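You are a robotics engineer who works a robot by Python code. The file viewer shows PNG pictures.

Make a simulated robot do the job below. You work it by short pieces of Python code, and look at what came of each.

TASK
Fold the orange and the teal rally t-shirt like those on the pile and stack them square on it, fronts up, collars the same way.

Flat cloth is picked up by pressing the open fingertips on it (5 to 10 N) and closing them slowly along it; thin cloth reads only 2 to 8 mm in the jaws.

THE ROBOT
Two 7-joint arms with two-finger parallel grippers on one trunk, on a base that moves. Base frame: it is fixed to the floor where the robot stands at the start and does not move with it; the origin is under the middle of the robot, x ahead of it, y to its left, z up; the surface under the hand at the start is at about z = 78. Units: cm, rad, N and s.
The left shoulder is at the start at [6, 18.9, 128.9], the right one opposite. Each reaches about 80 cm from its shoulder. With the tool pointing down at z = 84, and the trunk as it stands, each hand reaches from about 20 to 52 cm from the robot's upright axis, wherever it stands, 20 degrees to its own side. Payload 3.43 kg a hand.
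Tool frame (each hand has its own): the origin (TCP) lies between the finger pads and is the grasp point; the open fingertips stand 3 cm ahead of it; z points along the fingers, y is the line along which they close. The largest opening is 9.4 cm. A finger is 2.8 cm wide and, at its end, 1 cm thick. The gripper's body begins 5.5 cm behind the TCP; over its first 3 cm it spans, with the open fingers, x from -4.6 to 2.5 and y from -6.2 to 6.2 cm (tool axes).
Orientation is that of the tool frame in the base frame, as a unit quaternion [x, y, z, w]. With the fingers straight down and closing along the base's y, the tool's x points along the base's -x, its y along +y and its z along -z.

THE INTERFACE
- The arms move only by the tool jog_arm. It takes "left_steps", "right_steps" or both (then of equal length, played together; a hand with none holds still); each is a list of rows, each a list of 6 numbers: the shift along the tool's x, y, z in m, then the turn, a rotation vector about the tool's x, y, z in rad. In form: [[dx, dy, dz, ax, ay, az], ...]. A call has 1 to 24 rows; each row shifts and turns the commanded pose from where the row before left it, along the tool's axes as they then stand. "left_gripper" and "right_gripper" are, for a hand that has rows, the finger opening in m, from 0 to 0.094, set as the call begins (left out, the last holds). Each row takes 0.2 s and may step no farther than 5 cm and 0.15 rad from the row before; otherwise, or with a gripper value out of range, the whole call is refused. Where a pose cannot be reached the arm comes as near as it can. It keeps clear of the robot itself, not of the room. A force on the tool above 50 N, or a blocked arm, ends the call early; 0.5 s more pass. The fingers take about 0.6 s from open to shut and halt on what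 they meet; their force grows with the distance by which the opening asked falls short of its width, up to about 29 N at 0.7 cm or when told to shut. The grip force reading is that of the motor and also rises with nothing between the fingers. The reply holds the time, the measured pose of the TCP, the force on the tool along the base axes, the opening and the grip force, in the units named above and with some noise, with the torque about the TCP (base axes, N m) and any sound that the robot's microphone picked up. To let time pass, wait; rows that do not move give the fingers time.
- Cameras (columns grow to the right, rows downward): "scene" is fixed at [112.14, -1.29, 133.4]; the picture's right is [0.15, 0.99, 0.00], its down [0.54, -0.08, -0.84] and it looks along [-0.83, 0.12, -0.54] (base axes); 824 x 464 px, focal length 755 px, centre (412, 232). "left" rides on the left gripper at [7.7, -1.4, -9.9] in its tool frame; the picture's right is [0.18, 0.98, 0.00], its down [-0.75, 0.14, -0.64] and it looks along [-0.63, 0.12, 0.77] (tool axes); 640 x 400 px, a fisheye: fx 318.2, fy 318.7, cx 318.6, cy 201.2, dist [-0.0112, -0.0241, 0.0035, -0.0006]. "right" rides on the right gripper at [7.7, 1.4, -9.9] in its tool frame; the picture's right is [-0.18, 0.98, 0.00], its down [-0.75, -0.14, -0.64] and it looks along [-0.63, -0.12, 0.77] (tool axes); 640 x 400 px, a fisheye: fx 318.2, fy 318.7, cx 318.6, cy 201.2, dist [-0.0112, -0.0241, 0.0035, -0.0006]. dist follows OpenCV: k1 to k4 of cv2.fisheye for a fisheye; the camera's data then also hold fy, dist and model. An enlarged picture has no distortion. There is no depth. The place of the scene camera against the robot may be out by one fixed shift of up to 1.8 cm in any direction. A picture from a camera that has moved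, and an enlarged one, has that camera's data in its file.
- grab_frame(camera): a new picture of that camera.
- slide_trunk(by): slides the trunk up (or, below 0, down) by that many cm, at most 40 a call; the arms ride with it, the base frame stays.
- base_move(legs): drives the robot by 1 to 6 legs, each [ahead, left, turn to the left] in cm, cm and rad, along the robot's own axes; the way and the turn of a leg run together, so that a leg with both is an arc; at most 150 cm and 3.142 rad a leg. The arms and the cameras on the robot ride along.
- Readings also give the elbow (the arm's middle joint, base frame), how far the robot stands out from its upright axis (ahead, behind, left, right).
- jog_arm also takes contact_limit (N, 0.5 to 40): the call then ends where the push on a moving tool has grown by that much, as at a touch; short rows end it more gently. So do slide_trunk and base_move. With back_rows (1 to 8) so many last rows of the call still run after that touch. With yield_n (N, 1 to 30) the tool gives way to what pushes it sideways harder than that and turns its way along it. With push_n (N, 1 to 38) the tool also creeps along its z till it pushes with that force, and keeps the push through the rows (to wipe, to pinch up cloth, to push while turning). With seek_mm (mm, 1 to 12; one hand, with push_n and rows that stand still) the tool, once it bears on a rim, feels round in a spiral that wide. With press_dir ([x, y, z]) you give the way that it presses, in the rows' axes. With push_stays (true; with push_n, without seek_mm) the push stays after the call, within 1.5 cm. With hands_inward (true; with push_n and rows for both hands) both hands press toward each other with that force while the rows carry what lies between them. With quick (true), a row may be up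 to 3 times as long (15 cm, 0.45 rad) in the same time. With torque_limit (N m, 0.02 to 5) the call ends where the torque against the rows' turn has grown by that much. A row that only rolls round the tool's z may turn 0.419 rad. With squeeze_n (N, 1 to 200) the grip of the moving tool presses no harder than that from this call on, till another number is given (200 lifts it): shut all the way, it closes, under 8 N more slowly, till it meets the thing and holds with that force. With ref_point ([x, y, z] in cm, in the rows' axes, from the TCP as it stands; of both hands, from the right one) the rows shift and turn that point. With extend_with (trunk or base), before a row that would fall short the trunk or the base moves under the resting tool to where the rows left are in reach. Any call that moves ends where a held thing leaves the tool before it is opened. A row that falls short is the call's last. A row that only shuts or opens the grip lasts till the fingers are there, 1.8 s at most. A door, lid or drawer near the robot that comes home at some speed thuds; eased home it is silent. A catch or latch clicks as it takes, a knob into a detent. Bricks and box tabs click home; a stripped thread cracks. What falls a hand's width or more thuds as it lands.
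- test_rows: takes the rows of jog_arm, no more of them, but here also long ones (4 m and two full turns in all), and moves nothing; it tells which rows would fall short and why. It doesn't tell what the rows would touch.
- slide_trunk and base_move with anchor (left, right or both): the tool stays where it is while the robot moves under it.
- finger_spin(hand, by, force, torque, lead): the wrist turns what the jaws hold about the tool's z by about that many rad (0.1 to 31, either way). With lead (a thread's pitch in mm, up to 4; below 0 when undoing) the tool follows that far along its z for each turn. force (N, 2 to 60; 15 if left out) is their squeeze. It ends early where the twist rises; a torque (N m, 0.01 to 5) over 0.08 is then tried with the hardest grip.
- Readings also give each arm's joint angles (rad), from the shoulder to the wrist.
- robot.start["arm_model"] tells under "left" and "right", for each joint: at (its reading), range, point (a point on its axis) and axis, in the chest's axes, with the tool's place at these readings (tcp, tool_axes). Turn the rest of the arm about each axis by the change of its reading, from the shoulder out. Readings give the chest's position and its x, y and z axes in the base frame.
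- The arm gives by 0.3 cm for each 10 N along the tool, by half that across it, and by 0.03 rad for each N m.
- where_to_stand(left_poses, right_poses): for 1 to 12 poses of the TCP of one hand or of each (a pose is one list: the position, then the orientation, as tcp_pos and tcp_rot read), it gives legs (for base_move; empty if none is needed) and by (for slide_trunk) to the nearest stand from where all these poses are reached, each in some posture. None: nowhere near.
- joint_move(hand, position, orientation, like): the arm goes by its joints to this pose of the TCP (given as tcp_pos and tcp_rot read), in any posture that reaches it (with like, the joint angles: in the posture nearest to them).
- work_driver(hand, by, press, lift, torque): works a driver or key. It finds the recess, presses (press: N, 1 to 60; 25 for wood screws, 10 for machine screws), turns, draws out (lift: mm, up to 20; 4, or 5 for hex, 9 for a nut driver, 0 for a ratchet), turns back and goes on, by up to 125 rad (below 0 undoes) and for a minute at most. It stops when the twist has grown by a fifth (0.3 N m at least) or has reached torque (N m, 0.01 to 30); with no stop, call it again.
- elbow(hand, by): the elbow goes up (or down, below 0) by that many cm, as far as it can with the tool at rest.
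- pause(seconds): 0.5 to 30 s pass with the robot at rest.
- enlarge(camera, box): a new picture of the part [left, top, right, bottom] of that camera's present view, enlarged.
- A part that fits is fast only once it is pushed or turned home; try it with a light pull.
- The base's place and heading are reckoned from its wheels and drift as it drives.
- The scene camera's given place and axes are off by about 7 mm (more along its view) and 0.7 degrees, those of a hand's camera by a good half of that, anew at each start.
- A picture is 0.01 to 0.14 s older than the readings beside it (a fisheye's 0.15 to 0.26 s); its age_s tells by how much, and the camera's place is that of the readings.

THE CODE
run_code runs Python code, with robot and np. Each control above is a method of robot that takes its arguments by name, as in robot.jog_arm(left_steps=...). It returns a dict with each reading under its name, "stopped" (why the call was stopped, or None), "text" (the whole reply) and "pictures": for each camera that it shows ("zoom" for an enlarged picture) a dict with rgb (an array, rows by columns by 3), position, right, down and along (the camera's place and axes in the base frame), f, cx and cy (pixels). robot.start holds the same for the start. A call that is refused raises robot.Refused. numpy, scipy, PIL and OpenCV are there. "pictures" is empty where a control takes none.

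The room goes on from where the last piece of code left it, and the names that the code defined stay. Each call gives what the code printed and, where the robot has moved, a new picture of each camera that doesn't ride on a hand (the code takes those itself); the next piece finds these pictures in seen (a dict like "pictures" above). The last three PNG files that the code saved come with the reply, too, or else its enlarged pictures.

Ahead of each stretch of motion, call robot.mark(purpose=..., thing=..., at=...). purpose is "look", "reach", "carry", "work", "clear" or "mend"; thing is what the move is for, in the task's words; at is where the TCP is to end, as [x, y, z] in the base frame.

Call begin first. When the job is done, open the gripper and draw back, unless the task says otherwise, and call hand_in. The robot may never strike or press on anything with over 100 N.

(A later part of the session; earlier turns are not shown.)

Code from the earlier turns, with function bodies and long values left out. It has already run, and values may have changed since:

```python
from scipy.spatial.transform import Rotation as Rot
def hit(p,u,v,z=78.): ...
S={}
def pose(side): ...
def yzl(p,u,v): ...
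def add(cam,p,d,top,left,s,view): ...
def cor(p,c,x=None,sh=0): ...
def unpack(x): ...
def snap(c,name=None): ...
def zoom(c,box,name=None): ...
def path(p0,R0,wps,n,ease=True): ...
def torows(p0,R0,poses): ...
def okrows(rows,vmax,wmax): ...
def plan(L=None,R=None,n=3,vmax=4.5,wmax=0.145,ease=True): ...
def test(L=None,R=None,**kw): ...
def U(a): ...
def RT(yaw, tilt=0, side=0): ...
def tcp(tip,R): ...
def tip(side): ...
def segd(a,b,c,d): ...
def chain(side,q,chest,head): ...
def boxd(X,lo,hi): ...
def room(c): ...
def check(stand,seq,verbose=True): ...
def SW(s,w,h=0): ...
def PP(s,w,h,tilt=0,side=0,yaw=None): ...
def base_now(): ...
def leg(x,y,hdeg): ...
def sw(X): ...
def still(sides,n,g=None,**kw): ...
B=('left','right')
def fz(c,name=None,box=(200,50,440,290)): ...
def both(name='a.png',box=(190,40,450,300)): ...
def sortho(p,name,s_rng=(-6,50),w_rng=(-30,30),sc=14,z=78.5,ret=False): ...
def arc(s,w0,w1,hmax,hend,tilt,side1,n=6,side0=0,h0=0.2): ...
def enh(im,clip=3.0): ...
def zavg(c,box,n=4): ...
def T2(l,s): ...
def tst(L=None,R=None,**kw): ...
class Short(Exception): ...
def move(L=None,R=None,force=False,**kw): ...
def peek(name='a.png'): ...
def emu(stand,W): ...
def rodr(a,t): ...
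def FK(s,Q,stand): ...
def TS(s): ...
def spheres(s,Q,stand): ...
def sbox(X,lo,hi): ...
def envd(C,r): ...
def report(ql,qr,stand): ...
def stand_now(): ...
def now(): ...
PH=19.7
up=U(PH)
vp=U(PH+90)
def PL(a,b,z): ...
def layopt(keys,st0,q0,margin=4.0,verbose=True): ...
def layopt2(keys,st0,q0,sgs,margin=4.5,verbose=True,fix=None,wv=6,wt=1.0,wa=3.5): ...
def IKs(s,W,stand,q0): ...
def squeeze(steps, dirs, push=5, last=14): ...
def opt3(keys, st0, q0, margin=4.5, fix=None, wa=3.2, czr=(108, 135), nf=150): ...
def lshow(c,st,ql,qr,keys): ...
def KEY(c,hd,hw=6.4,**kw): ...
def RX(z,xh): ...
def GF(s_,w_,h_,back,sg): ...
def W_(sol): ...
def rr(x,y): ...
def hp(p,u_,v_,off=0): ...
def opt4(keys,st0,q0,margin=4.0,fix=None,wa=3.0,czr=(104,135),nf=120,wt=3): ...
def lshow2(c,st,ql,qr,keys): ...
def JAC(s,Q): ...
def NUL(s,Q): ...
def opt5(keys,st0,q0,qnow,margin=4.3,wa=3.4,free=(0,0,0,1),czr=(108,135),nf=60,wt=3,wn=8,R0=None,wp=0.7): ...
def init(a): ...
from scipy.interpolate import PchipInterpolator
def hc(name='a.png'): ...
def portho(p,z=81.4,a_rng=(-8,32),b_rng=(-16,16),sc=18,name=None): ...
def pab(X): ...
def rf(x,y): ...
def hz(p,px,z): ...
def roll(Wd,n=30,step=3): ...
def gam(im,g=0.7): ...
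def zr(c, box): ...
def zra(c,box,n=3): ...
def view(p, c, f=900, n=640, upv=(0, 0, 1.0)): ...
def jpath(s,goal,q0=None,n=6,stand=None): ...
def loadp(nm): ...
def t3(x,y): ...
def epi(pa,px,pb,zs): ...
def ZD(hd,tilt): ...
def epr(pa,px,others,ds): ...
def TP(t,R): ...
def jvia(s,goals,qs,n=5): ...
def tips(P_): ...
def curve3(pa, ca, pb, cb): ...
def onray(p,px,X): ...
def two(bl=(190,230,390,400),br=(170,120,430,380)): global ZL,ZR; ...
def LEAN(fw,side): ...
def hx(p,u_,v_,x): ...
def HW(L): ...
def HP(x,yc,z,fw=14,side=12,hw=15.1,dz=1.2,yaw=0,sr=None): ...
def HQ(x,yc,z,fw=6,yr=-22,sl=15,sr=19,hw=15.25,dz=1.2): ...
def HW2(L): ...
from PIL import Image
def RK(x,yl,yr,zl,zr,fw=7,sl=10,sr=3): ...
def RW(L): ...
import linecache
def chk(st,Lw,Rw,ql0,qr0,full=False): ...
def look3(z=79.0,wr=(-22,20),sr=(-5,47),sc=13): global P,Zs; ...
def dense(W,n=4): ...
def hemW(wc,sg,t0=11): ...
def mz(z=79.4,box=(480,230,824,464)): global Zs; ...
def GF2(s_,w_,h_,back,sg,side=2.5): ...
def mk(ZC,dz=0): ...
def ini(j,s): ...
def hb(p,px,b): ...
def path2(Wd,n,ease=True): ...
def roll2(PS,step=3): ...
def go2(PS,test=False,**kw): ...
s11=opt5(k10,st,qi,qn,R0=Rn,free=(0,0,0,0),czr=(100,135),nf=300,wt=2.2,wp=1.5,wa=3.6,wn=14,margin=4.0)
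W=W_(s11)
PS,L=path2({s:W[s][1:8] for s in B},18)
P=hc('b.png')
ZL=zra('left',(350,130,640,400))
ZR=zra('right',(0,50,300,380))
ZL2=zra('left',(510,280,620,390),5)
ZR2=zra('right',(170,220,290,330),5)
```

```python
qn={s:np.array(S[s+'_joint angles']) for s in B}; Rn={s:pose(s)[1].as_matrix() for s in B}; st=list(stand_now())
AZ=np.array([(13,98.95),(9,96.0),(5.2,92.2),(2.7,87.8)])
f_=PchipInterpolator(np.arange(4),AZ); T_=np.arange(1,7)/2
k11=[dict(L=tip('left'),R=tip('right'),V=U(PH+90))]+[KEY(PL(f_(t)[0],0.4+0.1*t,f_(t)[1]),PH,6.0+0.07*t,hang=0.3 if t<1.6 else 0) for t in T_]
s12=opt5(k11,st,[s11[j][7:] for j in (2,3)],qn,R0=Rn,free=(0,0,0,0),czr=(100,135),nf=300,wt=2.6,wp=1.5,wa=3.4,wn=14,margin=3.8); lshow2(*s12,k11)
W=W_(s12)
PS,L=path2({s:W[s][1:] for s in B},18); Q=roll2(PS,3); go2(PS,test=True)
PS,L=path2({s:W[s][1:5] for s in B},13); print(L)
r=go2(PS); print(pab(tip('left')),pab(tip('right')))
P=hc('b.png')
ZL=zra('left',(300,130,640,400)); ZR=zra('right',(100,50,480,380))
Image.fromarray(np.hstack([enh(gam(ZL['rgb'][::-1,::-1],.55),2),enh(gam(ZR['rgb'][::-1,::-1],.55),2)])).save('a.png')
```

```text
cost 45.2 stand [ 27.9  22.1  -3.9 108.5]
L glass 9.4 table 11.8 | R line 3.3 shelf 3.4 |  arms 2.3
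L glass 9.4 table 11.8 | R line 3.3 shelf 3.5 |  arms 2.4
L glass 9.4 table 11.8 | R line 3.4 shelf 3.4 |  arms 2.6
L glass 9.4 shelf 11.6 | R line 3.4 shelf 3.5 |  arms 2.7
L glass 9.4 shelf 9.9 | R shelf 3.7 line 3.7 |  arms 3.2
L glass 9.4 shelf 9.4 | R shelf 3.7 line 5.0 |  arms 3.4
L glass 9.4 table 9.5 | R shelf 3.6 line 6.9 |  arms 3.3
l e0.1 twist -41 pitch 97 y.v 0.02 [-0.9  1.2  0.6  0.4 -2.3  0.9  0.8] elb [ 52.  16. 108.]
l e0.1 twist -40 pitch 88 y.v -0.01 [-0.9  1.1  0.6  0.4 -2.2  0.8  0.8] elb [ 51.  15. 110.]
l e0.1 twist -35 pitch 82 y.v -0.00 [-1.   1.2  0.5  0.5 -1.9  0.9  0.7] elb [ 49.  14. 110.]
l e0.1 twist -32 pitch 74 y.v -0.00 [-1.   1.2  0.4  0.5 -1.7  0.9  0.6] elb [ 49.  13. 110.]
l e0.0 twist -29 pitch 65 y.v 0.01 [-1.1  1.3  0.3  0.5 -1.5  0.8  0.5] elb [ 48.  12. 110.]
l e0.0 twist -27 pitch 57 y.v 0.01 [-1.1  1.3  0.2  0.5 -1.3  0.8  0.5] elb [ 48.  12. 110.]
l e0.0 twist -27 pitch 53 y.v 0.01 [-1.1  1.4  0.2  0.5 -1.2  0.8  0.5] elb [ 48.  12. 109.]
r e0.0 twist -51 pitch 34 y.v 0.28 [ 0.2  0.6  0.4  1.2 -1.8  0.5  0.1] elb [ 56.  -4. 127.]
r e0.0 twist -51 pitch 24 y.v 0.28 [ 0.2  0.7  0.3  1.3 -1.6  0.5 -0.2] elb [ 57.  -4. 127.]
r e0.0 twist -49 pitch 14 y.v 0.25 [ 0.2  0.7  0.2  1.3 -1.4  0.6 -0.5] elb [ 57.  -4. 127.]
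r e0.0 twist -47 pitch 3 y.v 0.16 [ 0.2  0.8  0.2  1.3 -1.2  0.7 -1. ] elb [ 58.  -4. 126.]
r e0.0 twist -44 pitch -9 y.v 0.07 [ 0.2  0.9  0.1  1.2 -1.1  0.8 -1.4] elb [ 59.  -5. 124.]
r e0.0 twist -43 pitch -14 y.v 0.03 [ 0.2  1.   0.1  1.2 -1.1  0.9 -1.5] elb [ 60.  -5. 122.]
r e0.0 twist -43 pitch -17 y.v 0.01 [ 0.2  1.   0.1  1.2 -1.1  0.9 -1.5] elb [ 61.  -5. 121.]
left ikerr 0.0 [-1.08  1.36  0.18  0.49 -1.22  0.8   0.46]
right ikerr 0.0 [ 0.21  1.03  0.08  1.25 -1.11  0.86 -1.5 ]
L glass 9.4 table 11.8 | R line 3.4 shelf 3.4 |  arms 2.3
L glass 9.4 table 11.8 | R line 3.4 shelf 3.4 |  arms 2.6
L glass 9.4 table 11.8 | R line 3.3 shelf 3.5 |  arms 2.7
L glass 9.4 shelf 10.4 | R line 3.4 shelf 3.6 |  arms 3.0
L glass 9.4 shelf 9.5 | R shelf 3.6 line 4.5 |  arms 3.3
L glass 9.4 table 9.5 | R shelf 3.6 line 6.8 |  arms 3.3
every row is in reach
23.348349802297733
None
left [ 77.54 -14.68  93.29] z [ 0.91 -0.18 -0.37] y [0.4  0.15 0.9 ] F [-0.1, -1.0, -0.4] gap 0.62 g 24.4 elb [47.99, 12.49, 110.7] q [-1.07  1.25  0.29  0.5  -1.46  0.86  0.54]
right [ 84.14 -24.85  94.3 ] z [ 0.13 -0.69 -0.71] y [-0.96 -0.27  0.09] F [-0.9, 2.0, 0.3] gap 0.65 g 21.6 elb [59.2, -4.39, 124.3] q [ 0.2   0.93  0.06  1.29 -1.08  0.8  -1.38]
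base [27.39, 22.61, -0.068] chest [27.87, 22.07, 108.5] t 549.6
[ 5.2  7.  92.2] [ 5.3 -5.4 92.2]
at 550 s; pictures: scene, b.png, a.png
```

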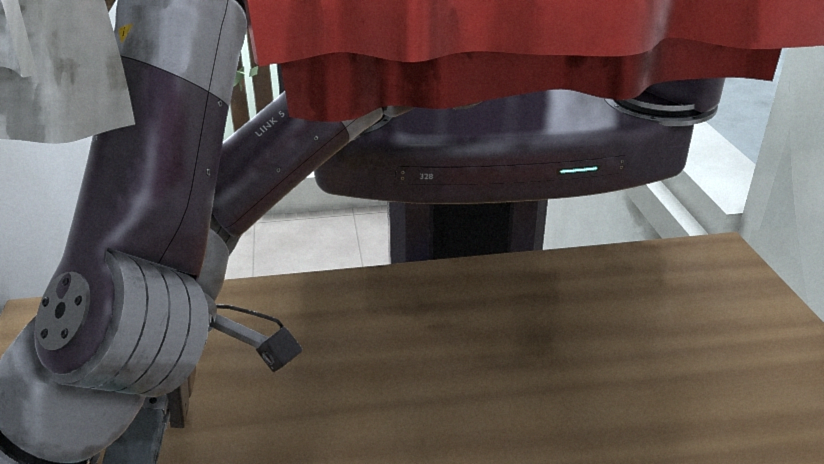

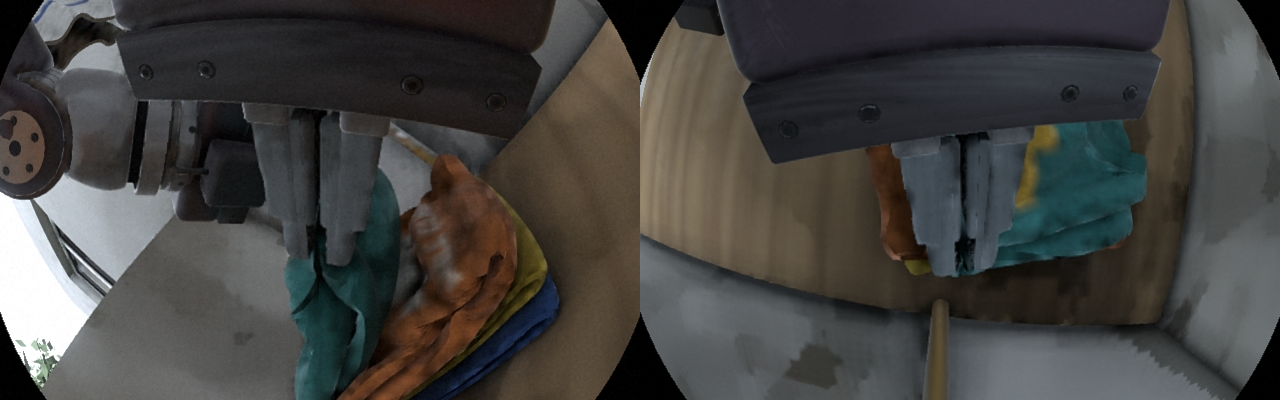

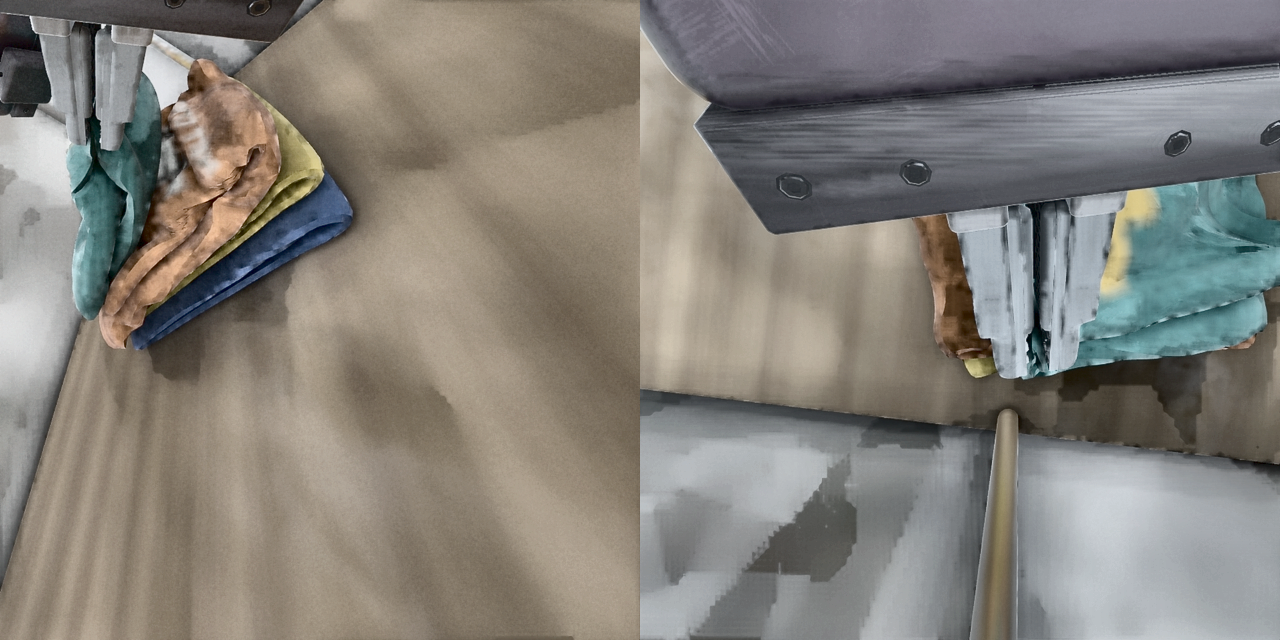

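```python
print(pab(P['left']['position']),pab(P['right']['position']))
ZR=zra('right',(220,90,540,330),4)
Image.fromarray(np.hstack([gam(portho(ZR,85.5)),gam(portho(ZR,84.0))])).save('c.png')
for b in (7,8,9): print(b,'teal far L',hb(ZL,rr(88,320),b),'orange far L',hb(ZL,rr(112,348),b),'orange near top',hb(ZL,rr(235,185),b),'orange near L',hb(ZL,rr(280,160),b),'yellow',hb(ZL,rr(323,178),b),'blue',hb(ZL,rr(352,218),b))
```

```text
[-2.  20.  93.8] [  5.6  -2.  107. ]
7 teal far L [22.3  7.  83.1] orange far L [24.2  7.  79.5] orange near top [ 3.9  7.  83.5] orange near L [ 1.2  7.  82.8] yellow [ 0.8  7.  80.3] blue [ 1.9  7.  77.2]
8 teal far L [20.4  8.  83.9] orange far L [22.2  8.  80.6] orange near top [ 3.5  8.  84.3] orange near L [ 1.   8.  83.7] yellow [ 0.6  8.  81.4] blue [ 1.6  8.  78.5]
9 teal far L [18.6  9.  84.8] orange far L [20.2  9.  81.7] orange near top [ 3.  9. 85.] orange near L [ 0.8  9.  84.5] yellow [ 0.4  9.  82.4] blue [ 1.3  9.  79.8]
at 550 s; pictures: c.png
```

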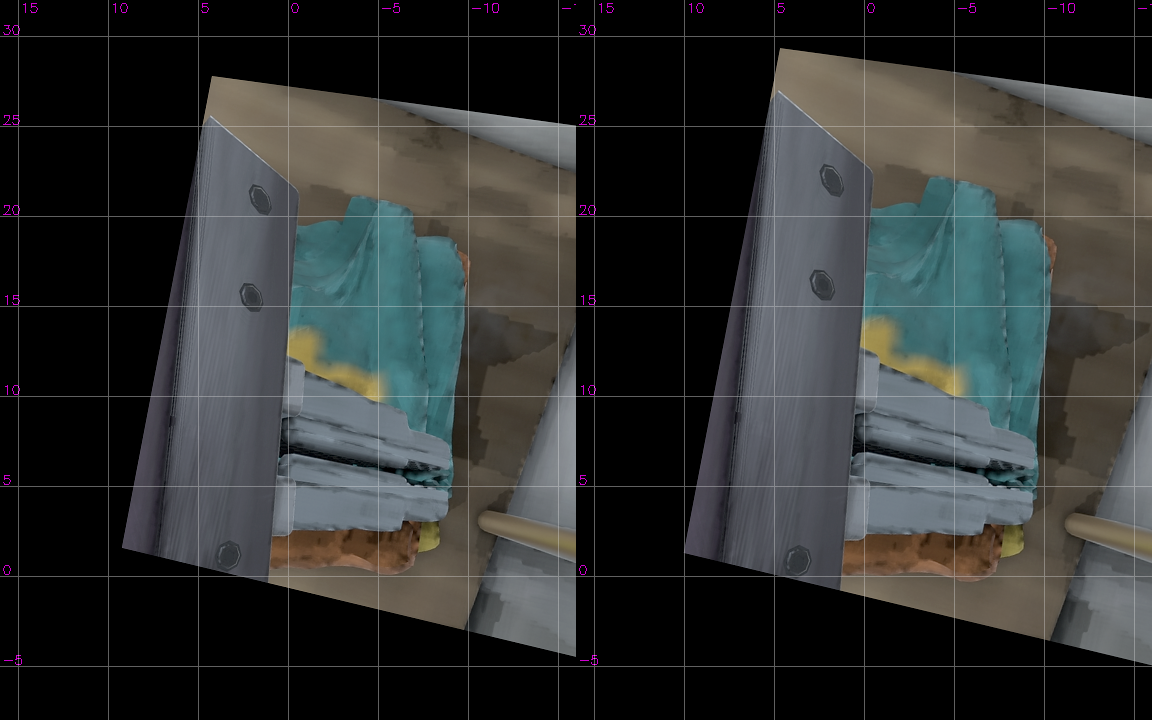

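```python
d_=np.array([0,0,0.25])+0.1*up
Wf={s:[W[s][5],(W[s][6][0]+d_,W[s][6][1])] for s in B}
PS,L=path2(Wf,7); Q=roll2(PS,7)
r=go2(PS); print(pab(tip('left')),pab(tip('right')))
P=hc('b.png')
ZL=zra('left',(200,130,560,400)); ZR=zra('right',(220,60,580,350))
Image.fromarray(np.hstack([enh(gam(ZL['rgb'][::-1,::-1],.55),2),enh(gam(ZR['rgb'][::-1,::-1],.55),2)])).save('a.png')
Image.fromarray(np.hstack([gam(portho(P['left'],86)),gam(portho(ZR,86.0))])).save('c.png')
```

```text
left ikerr 0.0 [-1.08  1.35  0.19  0.49 -1.21  0.8   0.45]
right ikerr 0.0 [ 0.21  1.04  0.07  1.25 -1.1   0.86 -1.51]
L glass 9.4 table 9.8 | R shelf 3.6 line 6.6 |  arms 3.3
None
left [ 75.51 -15.56  89.7 ] z [ 0.83 -0.19 -0.53] y [0.56 0.2  0.8 ] F [-0.3, -0.7, 0.2] gap 0.62 g 24.1 elb [47.81, 12.09, 110.0] q [-1.08  1.32  0.21  0.5  -1.23  0.8   0.46]
right [ 82.07 -25.72  90.24] z [ 0.03 -0.71 -0.7 ] y [-0.91 -0.31  0.29] F [-0.4, 2.2, 0.6] gap 0.65 g 22.3 elb [60.38, -4.91, 121.72] q [ 0.21  1.01  0.07  1.26 -1.1   0.87 -1.52]
base [27.39, 22.61, -0.068] chest [27.87, 22.05, 108.5] t 552.1
[ 2.8  6.9 88.1] [ 2.8 -5.5 88.1]
at 555 s; pictures: scene, b.png, a.png, c.png
```

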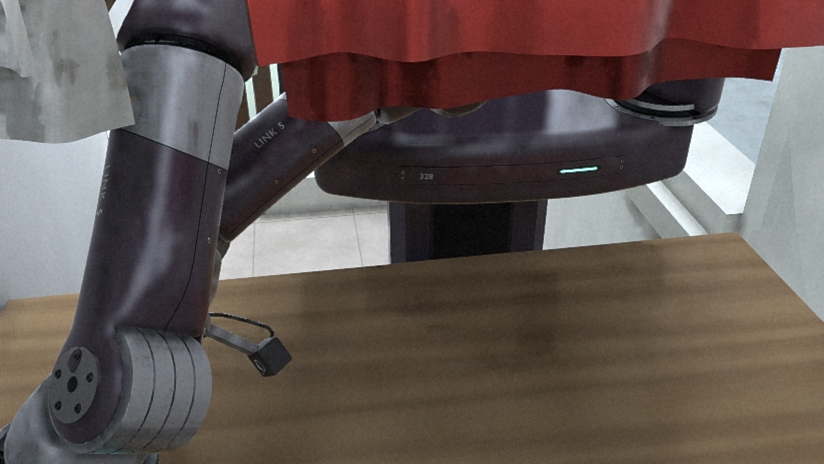

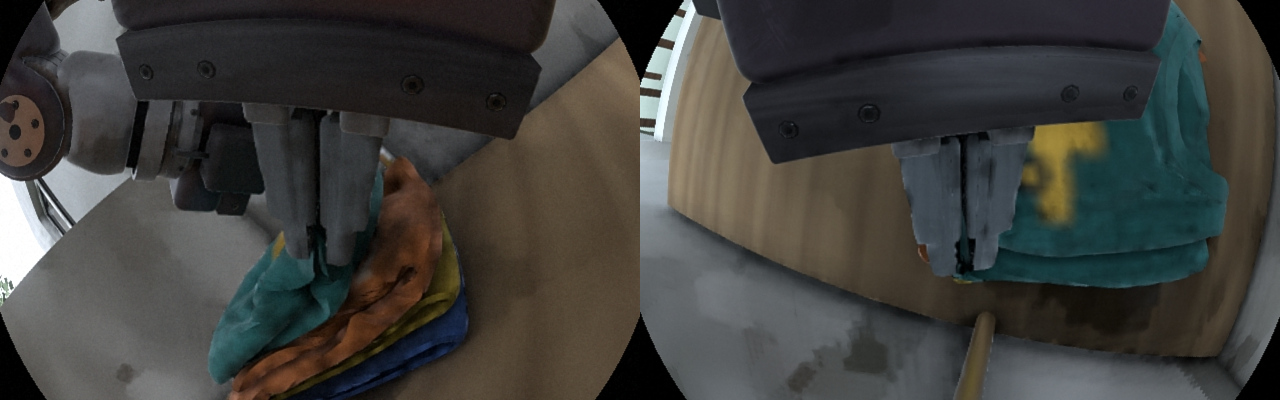

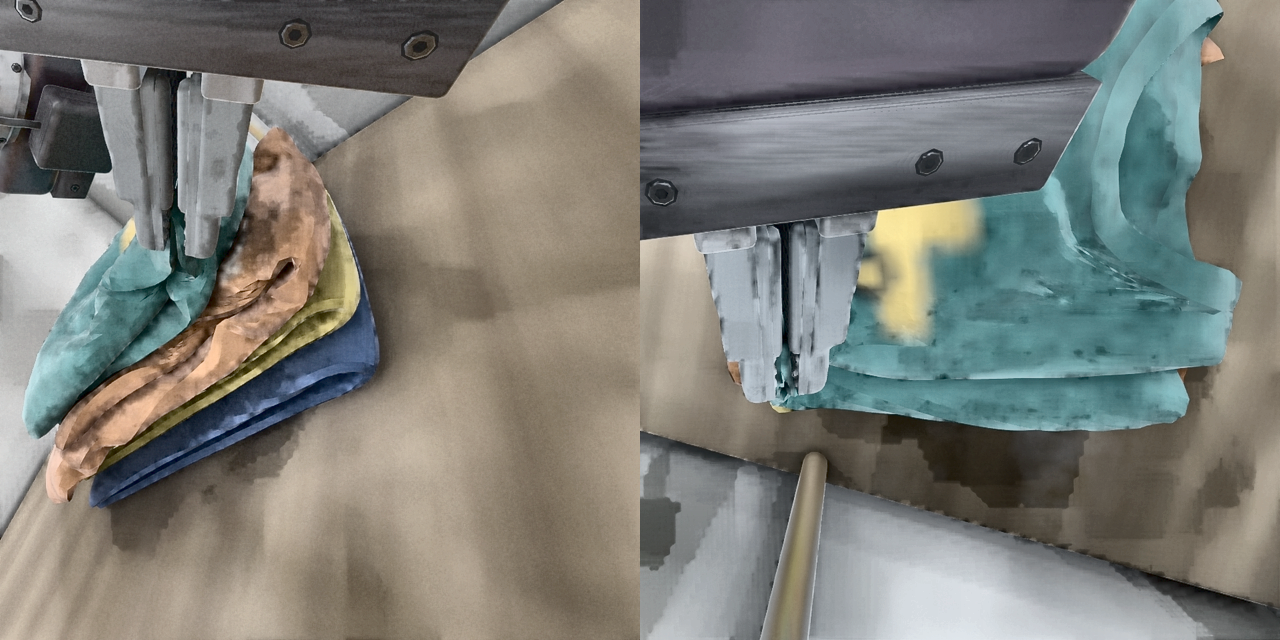

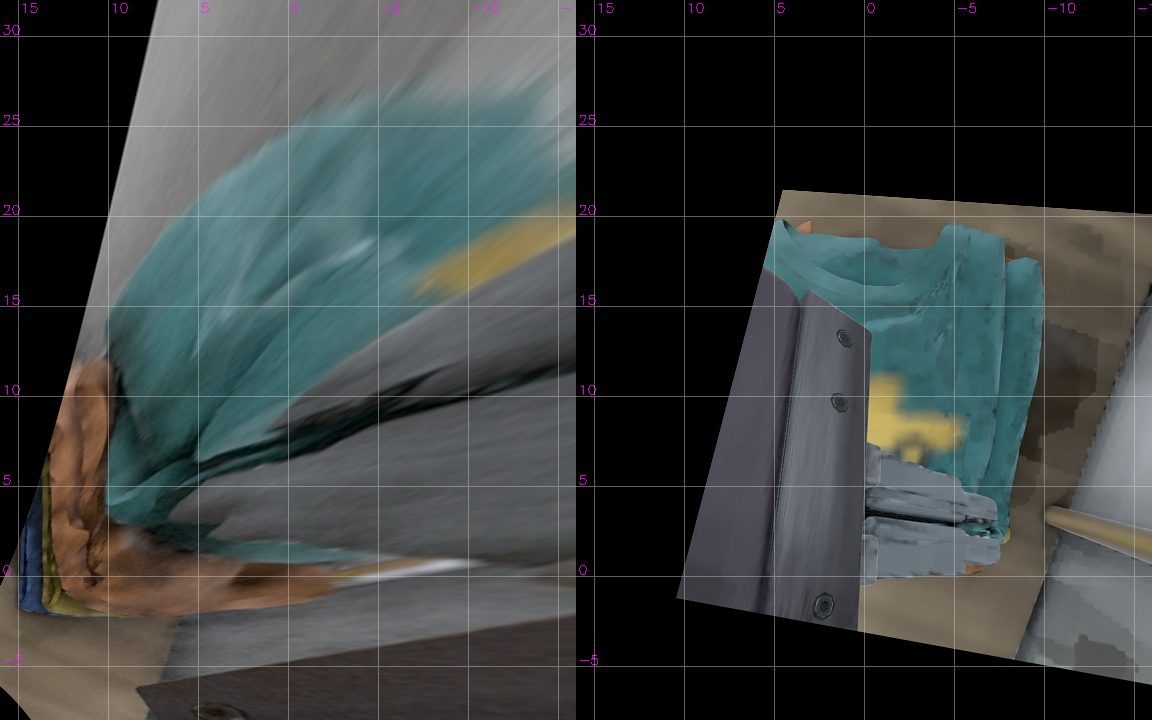

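```python
Wd={}
for s,d in(('left',[-3.5,9,4.5]),('right',[-3.5,4.5,2.5])):
    p_,R_=pose(s); z_=R_.apply([0,0,1.]); R2=R_ if s=='left' else Rot.from_rotvec(-vp*np.radians(15))*R_
    Wd[s]=[(p_-3.5*z_,R_),(p_-6*z_+np.array(d),R2)]
PS,L=path2(Wd,12); print(L); Q=roll2(PS,2); go2(PS,test=True)
print([[pab(a[0]+3*a[1].apply([0,0,1.])).tolist() for a in PS[s][1::2]] for s in B])
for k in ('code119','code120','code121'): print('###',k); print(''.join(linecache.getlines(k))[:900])
```

```text
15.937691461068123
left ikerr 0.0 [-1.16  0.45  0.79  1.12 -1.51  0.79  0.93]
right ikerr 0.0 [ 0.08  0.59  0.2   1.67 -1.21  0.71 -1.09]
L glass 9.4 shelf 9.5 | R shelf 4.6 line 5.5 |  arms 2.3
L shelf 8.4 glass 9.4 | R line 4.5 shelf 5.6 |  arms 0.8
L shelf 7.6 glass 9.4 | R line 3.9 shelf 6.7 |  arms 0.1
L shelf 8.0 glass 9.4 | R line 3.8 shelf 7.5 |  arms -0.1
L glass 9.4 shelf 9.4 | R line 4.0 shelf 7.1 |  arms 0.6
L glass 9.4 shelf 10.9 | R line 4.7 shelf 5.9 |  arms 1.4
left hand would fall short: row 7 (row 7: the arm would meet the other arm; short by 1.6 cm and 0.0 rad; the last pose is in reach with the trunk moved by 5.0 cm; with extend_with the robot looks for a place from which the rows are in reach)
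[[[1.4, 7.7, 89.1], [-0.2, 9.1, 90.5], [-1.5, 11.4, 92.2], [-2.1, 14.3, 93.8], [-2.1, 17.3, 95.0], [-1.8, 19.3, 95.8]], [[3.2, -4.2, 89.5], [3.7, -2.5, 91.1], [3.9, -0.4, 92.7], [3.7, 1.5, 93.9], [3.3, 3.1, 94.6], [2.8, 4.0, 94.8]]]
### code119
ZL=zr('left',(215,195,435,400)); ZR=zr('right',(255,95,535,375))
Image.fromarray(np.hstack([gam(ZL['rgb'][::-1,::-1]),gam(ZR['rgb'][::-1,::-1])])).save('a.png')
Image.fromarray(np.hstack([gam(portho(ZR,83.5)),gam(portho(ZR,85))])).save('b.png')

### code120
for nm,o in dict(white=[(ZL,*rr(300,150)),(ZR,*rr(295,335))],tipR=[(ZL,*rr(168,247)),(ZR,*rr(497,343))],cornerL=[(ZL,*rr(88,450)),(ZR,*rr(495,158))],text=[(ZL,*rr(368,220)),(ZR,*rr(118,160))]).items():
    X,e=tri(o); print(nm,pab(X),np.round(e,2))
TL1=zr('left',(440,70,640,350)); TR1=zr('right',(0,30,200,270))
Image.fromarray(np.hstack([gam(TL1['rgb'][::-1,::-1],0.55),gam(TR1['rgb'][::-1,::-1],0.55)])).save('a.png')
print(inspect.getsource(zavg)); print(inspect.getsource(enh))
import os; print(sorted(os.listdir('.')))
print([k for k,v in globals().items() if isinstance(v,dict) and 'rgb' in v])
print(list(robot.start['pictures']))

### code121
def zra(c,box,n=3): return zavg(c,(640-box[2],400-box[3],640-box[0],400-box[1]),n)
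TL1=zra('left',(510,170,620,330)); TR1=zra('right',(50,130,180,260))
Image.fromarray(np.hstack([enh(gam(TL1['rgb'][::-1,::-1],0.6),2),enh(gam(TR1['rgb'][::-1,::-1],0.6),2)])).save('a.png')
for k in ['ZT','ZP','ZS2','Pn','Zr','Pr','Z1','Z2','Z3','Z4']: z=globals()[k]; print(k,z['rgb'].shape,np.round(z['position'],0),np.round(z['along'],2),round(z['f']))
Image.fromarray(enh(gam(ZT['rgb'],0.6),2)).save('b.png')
at 559 s; pictures: scene
```

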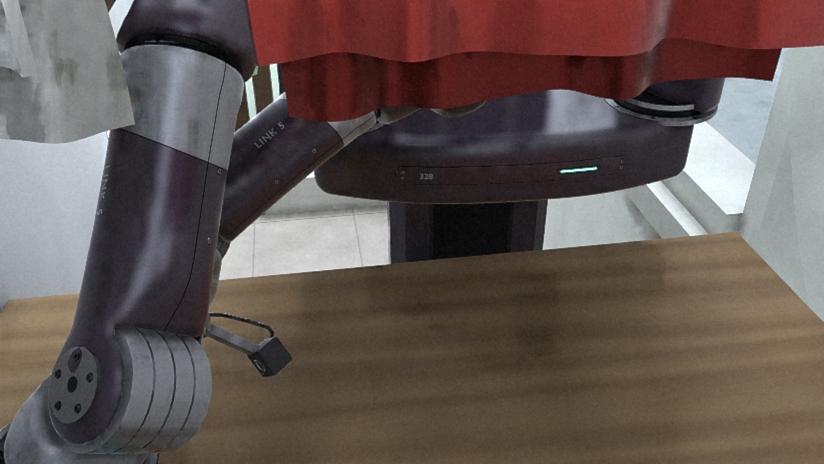

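```python
best=None
for dl1,dl2,dr2,rot in [((0,1.5,-0.3),(-1,13,0.5),(-2,2.5,2.5),12),((0,2,-0.5),(0,14,0),(-1,3,2.5),10),((0,1.2,-0.3),(-1,14,0.5),(0,3,2),8)]:
    Wd={}
    p_,R_=pose('left'); z_=R_.apply([0,0,1.]); f3=lambda d:d[0]*up+d[1]*vp+np.array([0,0,d[2]])
    Wd['left']=[(p_-3.2*z_+f3(dl1),R_),(p_-5*z_+f3(dl2),R_)]
    p_,R_=pose('right'); z_=R_.apply([0,0,1.])
    Wd['right']=[(p_-3.2*z_,R_),(p_-6*z_+f3(dr2),Rot.from_rotvec(-vp*np.radians(rot))*R_)]
    PS,L=path2(Wd,12); print(dl1,dl2,dr2,L); Q=roll2(PS,2); go2(PS,test=True)
    print([[pab(a[0]+3*a[1].apply([0,0,1.])).tolist() for a in PS[s][1::4]] for s in B])
```

```text
(0, 1.5, -0.3) (-1, 13, 0.5) (-2, 2.5, 2.5) 16.65450395889356
left ikerr 0.0 [-1.16  0.42  0.95  1.14 -1.65  0.8   1.13]
right ikerr 0.0 [ 0.13  0.66  0.16  1.59 -1.16  0.73 -1.23]
L glass 9.4 shelf 9.9 | R shelf 4.5 line 5.7 |  arms 2.3
L glass 9.4 shelf 9.7 | R line 4.7 shelf 5.3 |  arms 1.1
L glass 9.4 shelf 10.4 | R line 4.1 shelf 5.9 |  arms 1.0
L glass 9.4 table 11.8 | R line 3.7 shelf 6.3 |  arms 1.4
L glass 9.4 table 11.8 | R line 3.6 shelf 6.4 |  arms 2.3
L glass 9.4 table 11.8 | R line 3.8 shelf 6.3 |  arms 3.1
every row is in reach
[[[1.6, 8.3, 88.9], [-1.0, 13.6, 90.4], [-1.9, 20.1, 91.2]], [[3.1, -4.4, 89.3], [3.6, -1.6, 92.2], [2.9, 0.6, 94.4]]]
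(0, 2, -0.5) (0, 14, 0) (-1, 3, 2.5) 17.293306664854082
left ikerr 0.0 [-1.13  0.39  0.99  1.15 -1.69  0.78  1.17]
right ikerr 0.0 [ 0.11  0.7   0.13  1.55 -1.11  0.78 -1.28]
L glass 9.4 shelf 10.0 | R shelf 4.5 line 5.7 |  arms 2.3
L glass 9.4 shelf 10.1 | R line 4.7 shelf 5.3 |  arms 1.2
L glass 9.4 shelf 11.1 | R line 4.1 shelf 6.1 |  arms 1.1
L glass 9.4 table 11.8 | R line 3.5 shelf 6.9 |  arms 1.8
L glass 9.4 table 11.8 | R line 3.3 shelf 7.2 |  arms 2.8
L glass 9.4 table 11.8 | R line 3.2 shelf 7.3 |  arms 3.7
every row is in reach
[[[1.6, 8.4, 88.7], [-0.6, 14.2, 90.0], [-1.1, 21.1, 90.7]], [[3.1, -4.5, 89.2], [3.8, -1.5, 92.1], [3.6, 1.0, 94.3]]]
(0, 1.2, -0.3) (-1, 14, 0.5) (0, 3, 2) 17.706081918425724
left ikerr 0.0 [-1.16  0.38  0.97  1.17 -1.67  0.8   1.16]
right ikerr 0.0 [ 0.09  0.76  0.11  1.5  -1.08  0.83 -1.34]
L glass 9.4 shelf 9.8 | R shelf 4.6 line 5.6 |  arms 2.2
L glass 9.4 shelf 9.6 | R line 4.6 shelf 5.5 |  arms 1.0
L glass 9.4 shelf 10.4 | R line 3.9 shelf 6.5 |  arms 0.5
L glass 9.4 table 11.8 | R line 3.2 shelf 7.4 |  arms 0.9
L glass 9.4 table 11.8 | R line 3.0 shelf 7.9 |  arms 1.6
L glass 9.4 table 11.8 | R line 3.2 shelf 8.0 |  arms 2.5
every row is in reach
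[[[1.5, 8.3, 88.9], [-1.2, 13.8, 90.5], [-2.0, 20.9, 91.2]], [[3.2, -4.3, 89.4], [4.0, -1.1, 92.4], [4.4, 1.1, 94.1]]]
at 559 s; pictures: scene
```

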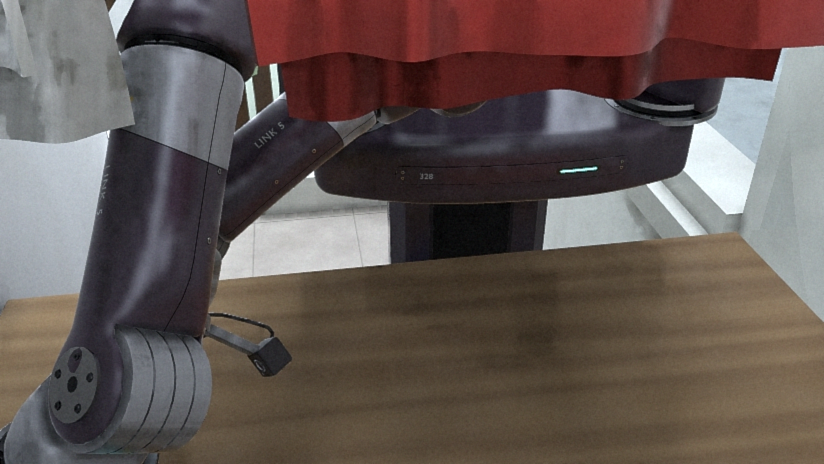

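```python
Wd={}
p_,R_=pose('left'); z_=R_.apply([0,0,1.]); Wd['left']=[(p_-3.0*z_+f3((0,2.2,-0.4)),R_),(p_-5*z_+f3((0,14,0)),R_)]
p_,R_=pose('right'); z_=R_.apply([0,0,1.]); Wd['right']=[(p_-2.6*z_,R_),(p_-6.5*z_+f3((-1,3,2.2)),Rot.from_rotvec(-vp*np.radians(10))*R_)]
PS,L=path2(Wd,12); Q=roll2(PS,2)
t=robot.test_rows(**{s+'_steps':torows(*pose(s),PS[s]) for s in B})['text']; print(t)
if 'every row' in t:
    robot.mark(purpose='clear',thing='folded teal rally t-shirt on the pile',at=[float(a) for a in Wd['right'][-1][0]])
    still(B,3,g=2.8)
    PS,L=path2(Wd,12); r=go2(PS)
    P=hc('b.png')
    ZL=zra('left',(200,130,560,400)); ZR=zra('right',(220,60,580,380))
    Image.fromarray(np.hstack([enh(gam(ZL['rgb'][::-1,::-1],.55),2),enh(gam(ZR['rgb'][::-1,::-1],.55),2)])).save('a.png')
    Image.fromarray(np.hstack([gam(portho(ZR,84)),gam(portho(ZR,86.5))])).save('c.png')
```

```text
left ikerr 0.0 [-1.13  0.39  0.99  1.15 -1.69  0.78  1.16]
right ikerr 0.0 [ 0.1   0.7   0.14  1.56 -1.11  0.79 -1.28]
L glass 9.4 shelf 10.1 | R shelf 4.3 line 5.9 |  arms 2.3
L glass 9.4 shelf 10.2 | R shelf 5.0 line 5.0 |  arms 1.2
L glass 9.4 shelf 11.2 | R line 4.4 shelf 5.7 |  arms 1.1
L glass 9.4 table 11.8 | R line 3.8 shelf 6.6 |  arms 1.9
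L glass 9.4 table 11.8 | R line 3.5 shelf 7.2 |  arms 2.9
L glass 9.4 table 11.8 | R line 3.1 shelf 7.6 |  arms 3.7
every row is in reach
None
left [66.59 -1.53 92.16] z [ 0.83 -0.19 -0.53] y [0.56 0.21 0.8 ] F [-0.8, 0.7, 0.2] gap 2.83 g 0.1 elb [41.5, 23.4, 119.09] q [-1.14  0.21  1.5   0.59 -1.47  0.79  0.86]
right [ 80.   -18.58  96.98] z [ 0.14 -0.67 -0.73] y [-0.94 -0.33  0.12] F [0.0, 0.5, 0.2] gap 2.76 g 0.0 elb [56.12, -1.09, 129.6] q [ 0.1   0.66  0.19  1.53 -1.11  0.79 -1.29]
base [27.39, 22.61, -0.068] chest [27.83, 22.12, 108.9] t 564.0
at 564 s; pictures: scene, b.png, a.png, c.png
```

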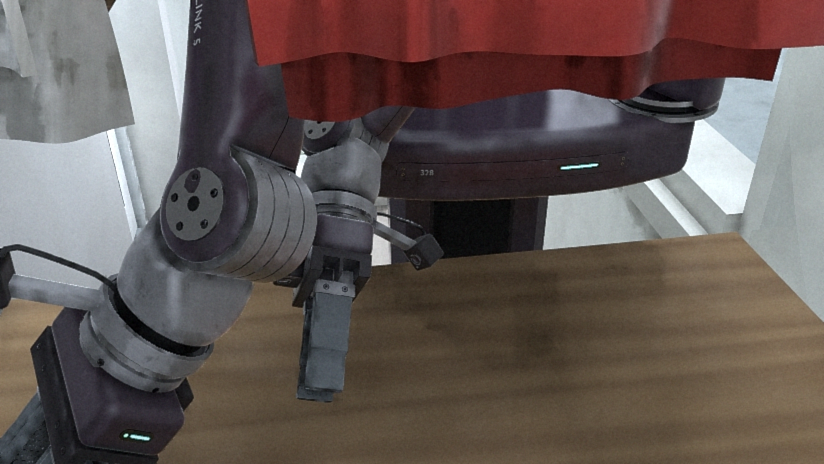

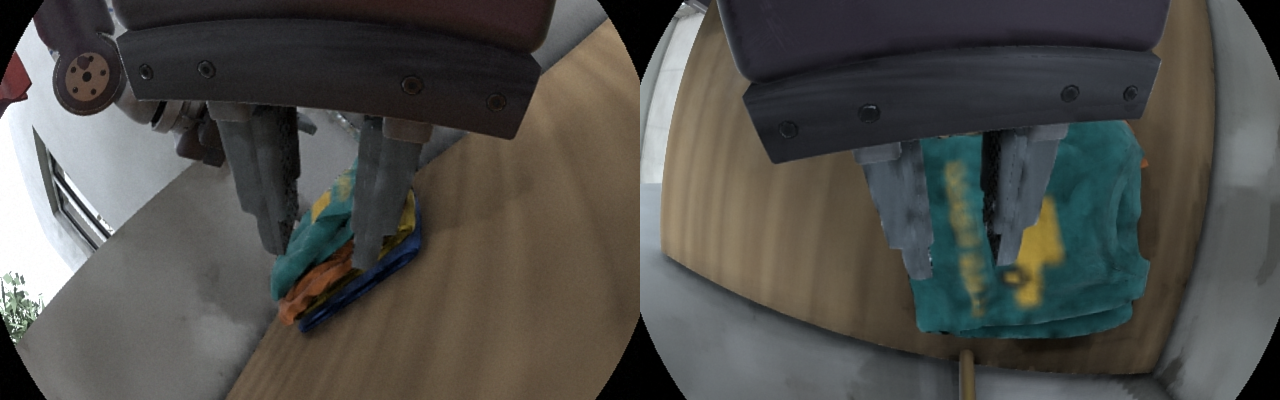

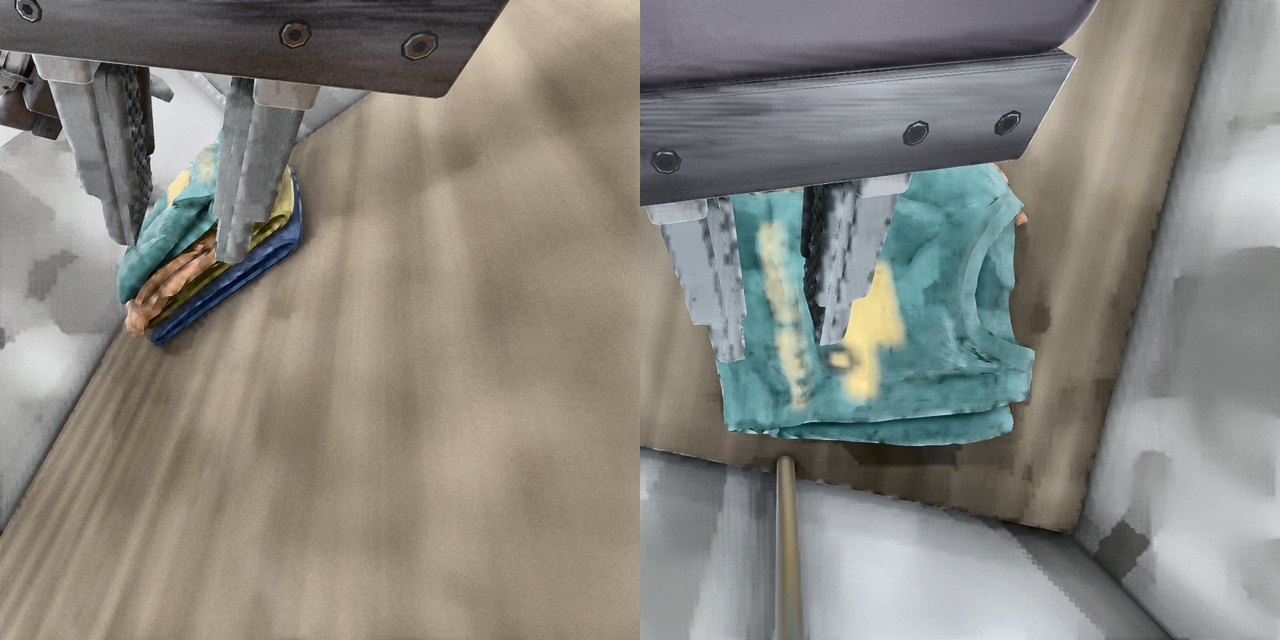

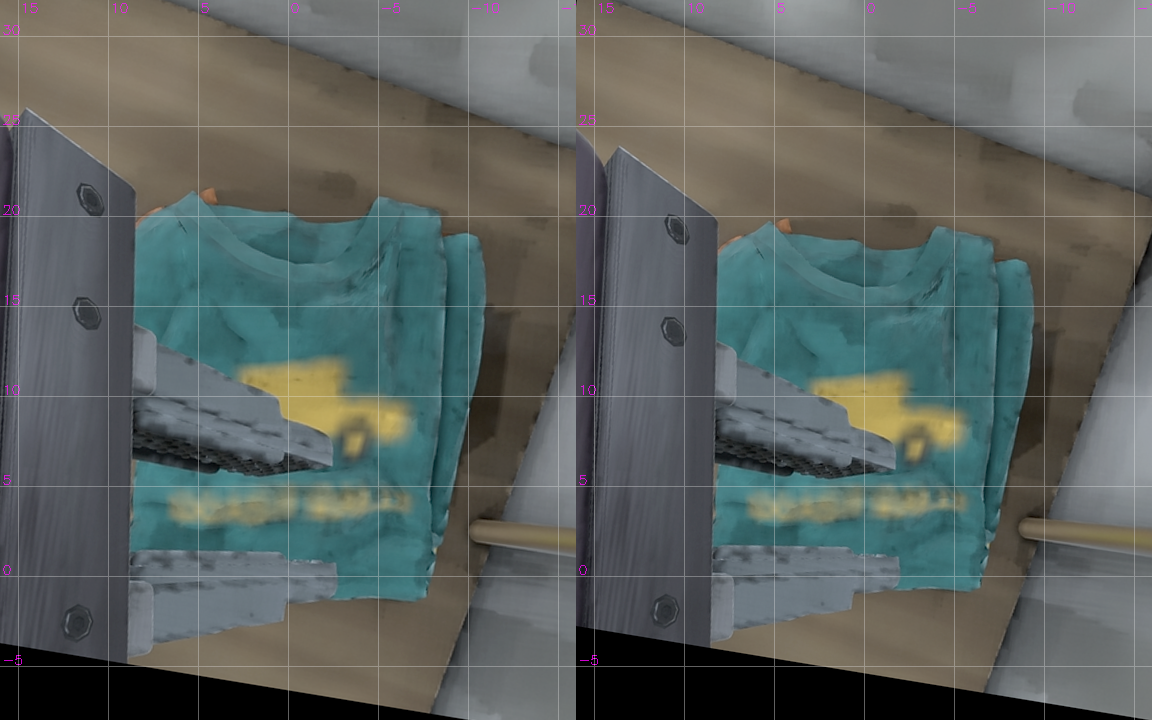

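```python
Pd={c:P[c] for c in B}; ZLd,ZRd=ZL,ZR
pl,Rl=pose('left'); pr,Rr=pose('right')
for tl,tr,kr in [((66,14,93),(74,-6,97),0.35),((65,16,93),(72,-4,98),0.45)]:
    Rl2=RX([0.72,-0.05,-0.69],Rl.apply([1.,0,0])); zr=Rr.apply([0,0,1.]); Rr2=RX(zr*(1-kr)+kr*np.array([0.45,-0.2,-0.87]),Rr.apply([1.,0,0]))
    Wd={'left':[(np.array(tl,float),Rl2)],'right':[(np.array(tr,float),Rr2)]}
    PS,L=path2(Wd,10); print(L); Q=roll2(PS,2); go2(PS,test=True)
    print(np.array(Q['left'])[:,[2,4,5]].round(2).tolist()); print(np.array(Q['right'])[:,[2,4,5]].round(2).tolist())
```

```text
15.563887689134743
left ikerr 0.0 [-0.93 -0.29  1.5   1.3  -1.47  0.62  0.85]
right ikerr 0.0 [-0.12  0.37  0.32  1.86 -1.13  0.64 -1.02]
L glass 9.3 table 12.2 | R line 3.5 shelf 7.5 |  arms 5.9
L glass 9.3 table 12.2 | R line 4.5 shelf 6.2 |  arms 7.3
L glass 8.3 table 12.2 | R shelf 5.8 line 6.0 |  arms 8.7
L glass 7.0 table 12.2 | R shelf 6.4 line 7.5 |  arms 10.2
L glass 7.1 table 12.2 | R shelf 7.2 line 8.3 |  arms 10.0
every row is in reach
[[1.53, -1.47, 0.78], [1.56, -1.46, 0.77], [1.59, -1.45, 0.75], [1.62, -1.43, 0.73], [1.64, -1.42, 0.71], [1.64, -1.42, 0.69], [1.64, -1.41, 0.67], [1.61, -1.42, 0.65], [1.54, -1.45, 0.63], [1.5, -1.47, 0.62]]
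[[0.2, -1.12, 0.78], [0.21, -1.12, 0.77], [0.23, -1.12, 0.75], [0.25, -1.13, 0.73], [0.26, -1.13, 0.71], [0.28, -1.13, 0.69], [0.29, -1.13, 0.67], [0.3, -1.13, 0.66], [0.31, -1.13, 0.65], [0.32, -1.13, 0.64]]
17.62199194188898
left ikerr 0.0 [-0.92 -0.29  1.4   1.5  -1.61  0.61  1.01]
right ikerr 0.0 [-0.16  0.27  0.33  1.96 -1.12  0.6  -0.99]
L glass 9.3 table 12.2 | R line 3.6 shelf 7.1 |  arms 5.9
L glass 9.3 table 12.2 | R line 5.0 shelf 5.5 |  arms 7.3
L glass 7.6 table 12.2 | R shelf 5.1 line 7.0 |  arms 8.7
L glass 7.0 table 12.2 | R shelf 6.3 line 8.4 |  arms 10.4
L glass 7.1 table 12.2 | R shelf 7.6 line 9.4 |  arms 10.8
every row is in reach
[[1.53, -1.47, 0.78], [1.57, -1.46, 0.77], [1.61, -1.46, 0.75], [1.64, -1.45, 0.73], [1.64, -1.46, 0.71], [1.64, -1.46, 0.69], [1.6, -1.48, 0.66], [1.5, -1.54, 0.64], [1.44, -1.58, 0.62], [1.4, -1.61, 0.61]]
[[0.2, -1.12, 0.78], [0.22, -1.12, 0.76], [0.24, -1.12, 0.73], [0.25, -1.13, 0.71], [0.27, -1.13, 0.68], [0.29, -1.13, 0.66], [0.31, -1.13, 0.64], [0.32, -1.13, 0.62], [0.33, -1.12, 0.6], [0.33, -1.12, 0.6]]
at 564 s; pictures: scene
```

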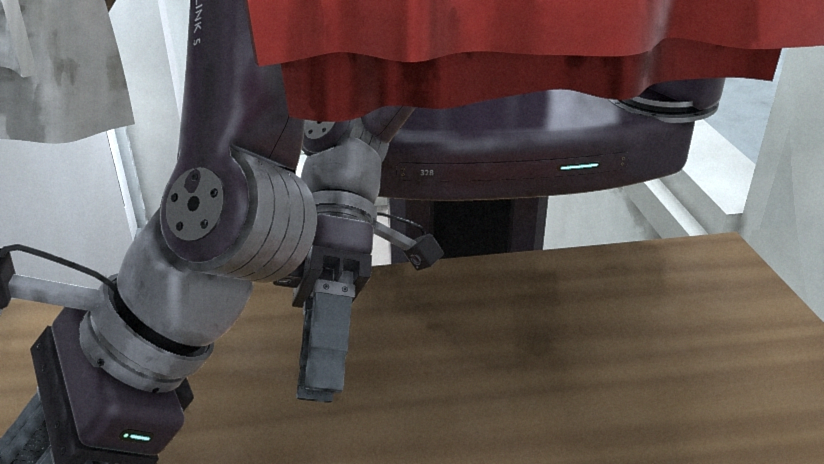

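```python
Rl2=RX([0.70,-0.08,-0.70],Rl.apply([1.,0,0])); Rr2=RX(zr*0.65+0.35*np.array([0.45,-0.2,-0.87]),Rr.apply([1.,0,0]))
Wd={'left':[(np.array([68,13,91.]),Rl2)],'right':[(np.array([74,-5.5,97.]),Rr2)]}
PS,L=path2(Wd,8); Q=roll2(PS,4)
robot.mark(purpose='clear',thing='pile of rally t-shirts',at=[74,-5.5,97])
r=go2(PS)
P=hc('b.png')
```

```text
left ikerr 0.0 [-0.88 -0.26  1.64  1.09 -1.44  0.56  0.75]
right ikerr 0.0 [-0.14  0.37  0.32  1.86 -1.12  0.65 -1.01]
L glass 9.3 table 12.2 | R line 5.2 shelf 6.0 |  arms 9.0
L glass 7.7 table 12.2 | R shelf 7.6 line 8.3 |  arms 9.4
None
left [68.06 12.96 90.94] z [ 0.71 -0.09 -0.7 ] y [0.7  0.17 0.69] F [-0.6, 0.1, 0.2] gap 2.83 g 0.0 elb [42.51, 30.1, 125.4] q [-0.88 -0.21  1.53  1.18 -1.52  0.56  0.85]
right [74.02 -5.47 96.99] z [ 0.26 -0.53 -0.81] y [-0.9  -0.44 -0.  ] F [-0.1, 0.3, -0.1] gap 2.76 g 0.1 elb [50.21, 4.21, 134.2] q [-0.13  0.31  0.4   1.82 -1.09  0.66 -1.04]
base [27.39, 22.61, -0.068] chest [27.8, 22.22, 108.87] t 566.7
at 567 s; pictures: scene, b.png
```

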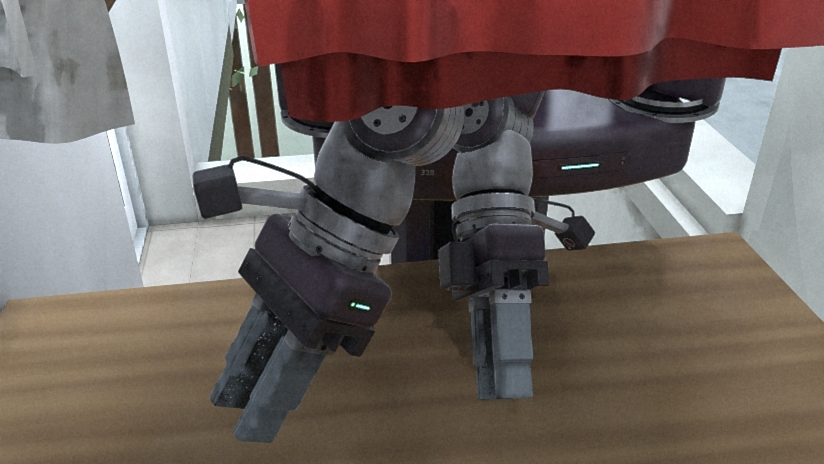

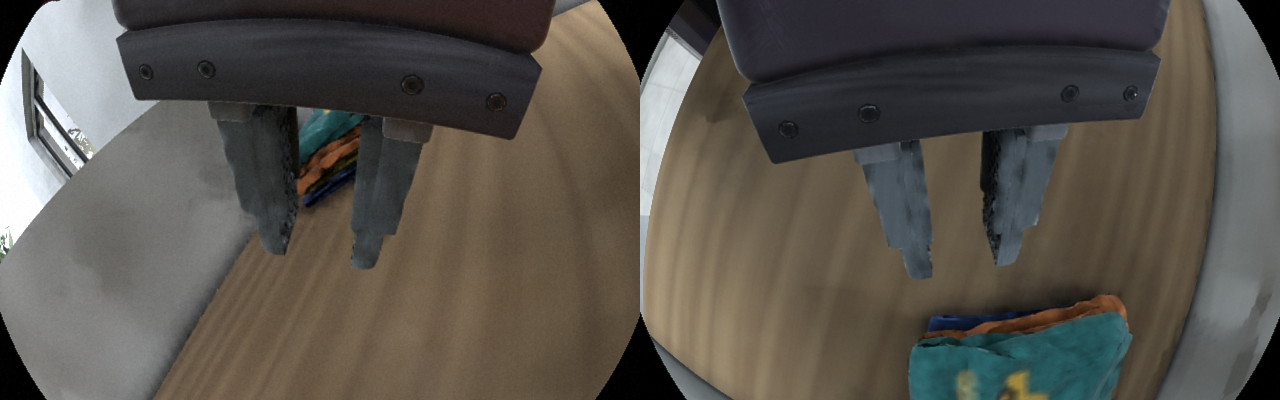

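```python
ZL=zra('left',(270,95,390,215),5); ZR=zra('right',(250,260,510,400),5)
Image.fromarray(np.hstack([enh(gam(ZL['rgb'][::-1,::-1],.55),2),enh(gam(ZR['rgb'][::-1,::-1],.55),2)])).save('a.png')
Image.fromarray(np.hstack([enh(gam(ZRd['rgb'][::-1,::-1],.55),2),enh(gam(ZR['rgb'][::-1,::-1],.55),2)])).save('c.png')
print(pab(ZR['position']),pab(ZRd['position']),pab(ZL['position']))
```

```text
[  1.5  17.7 109.6] [  4.2   5.  109.6] [-1.7 48.4 95.1]
at 567 s; pictures: a.png, c.png
```

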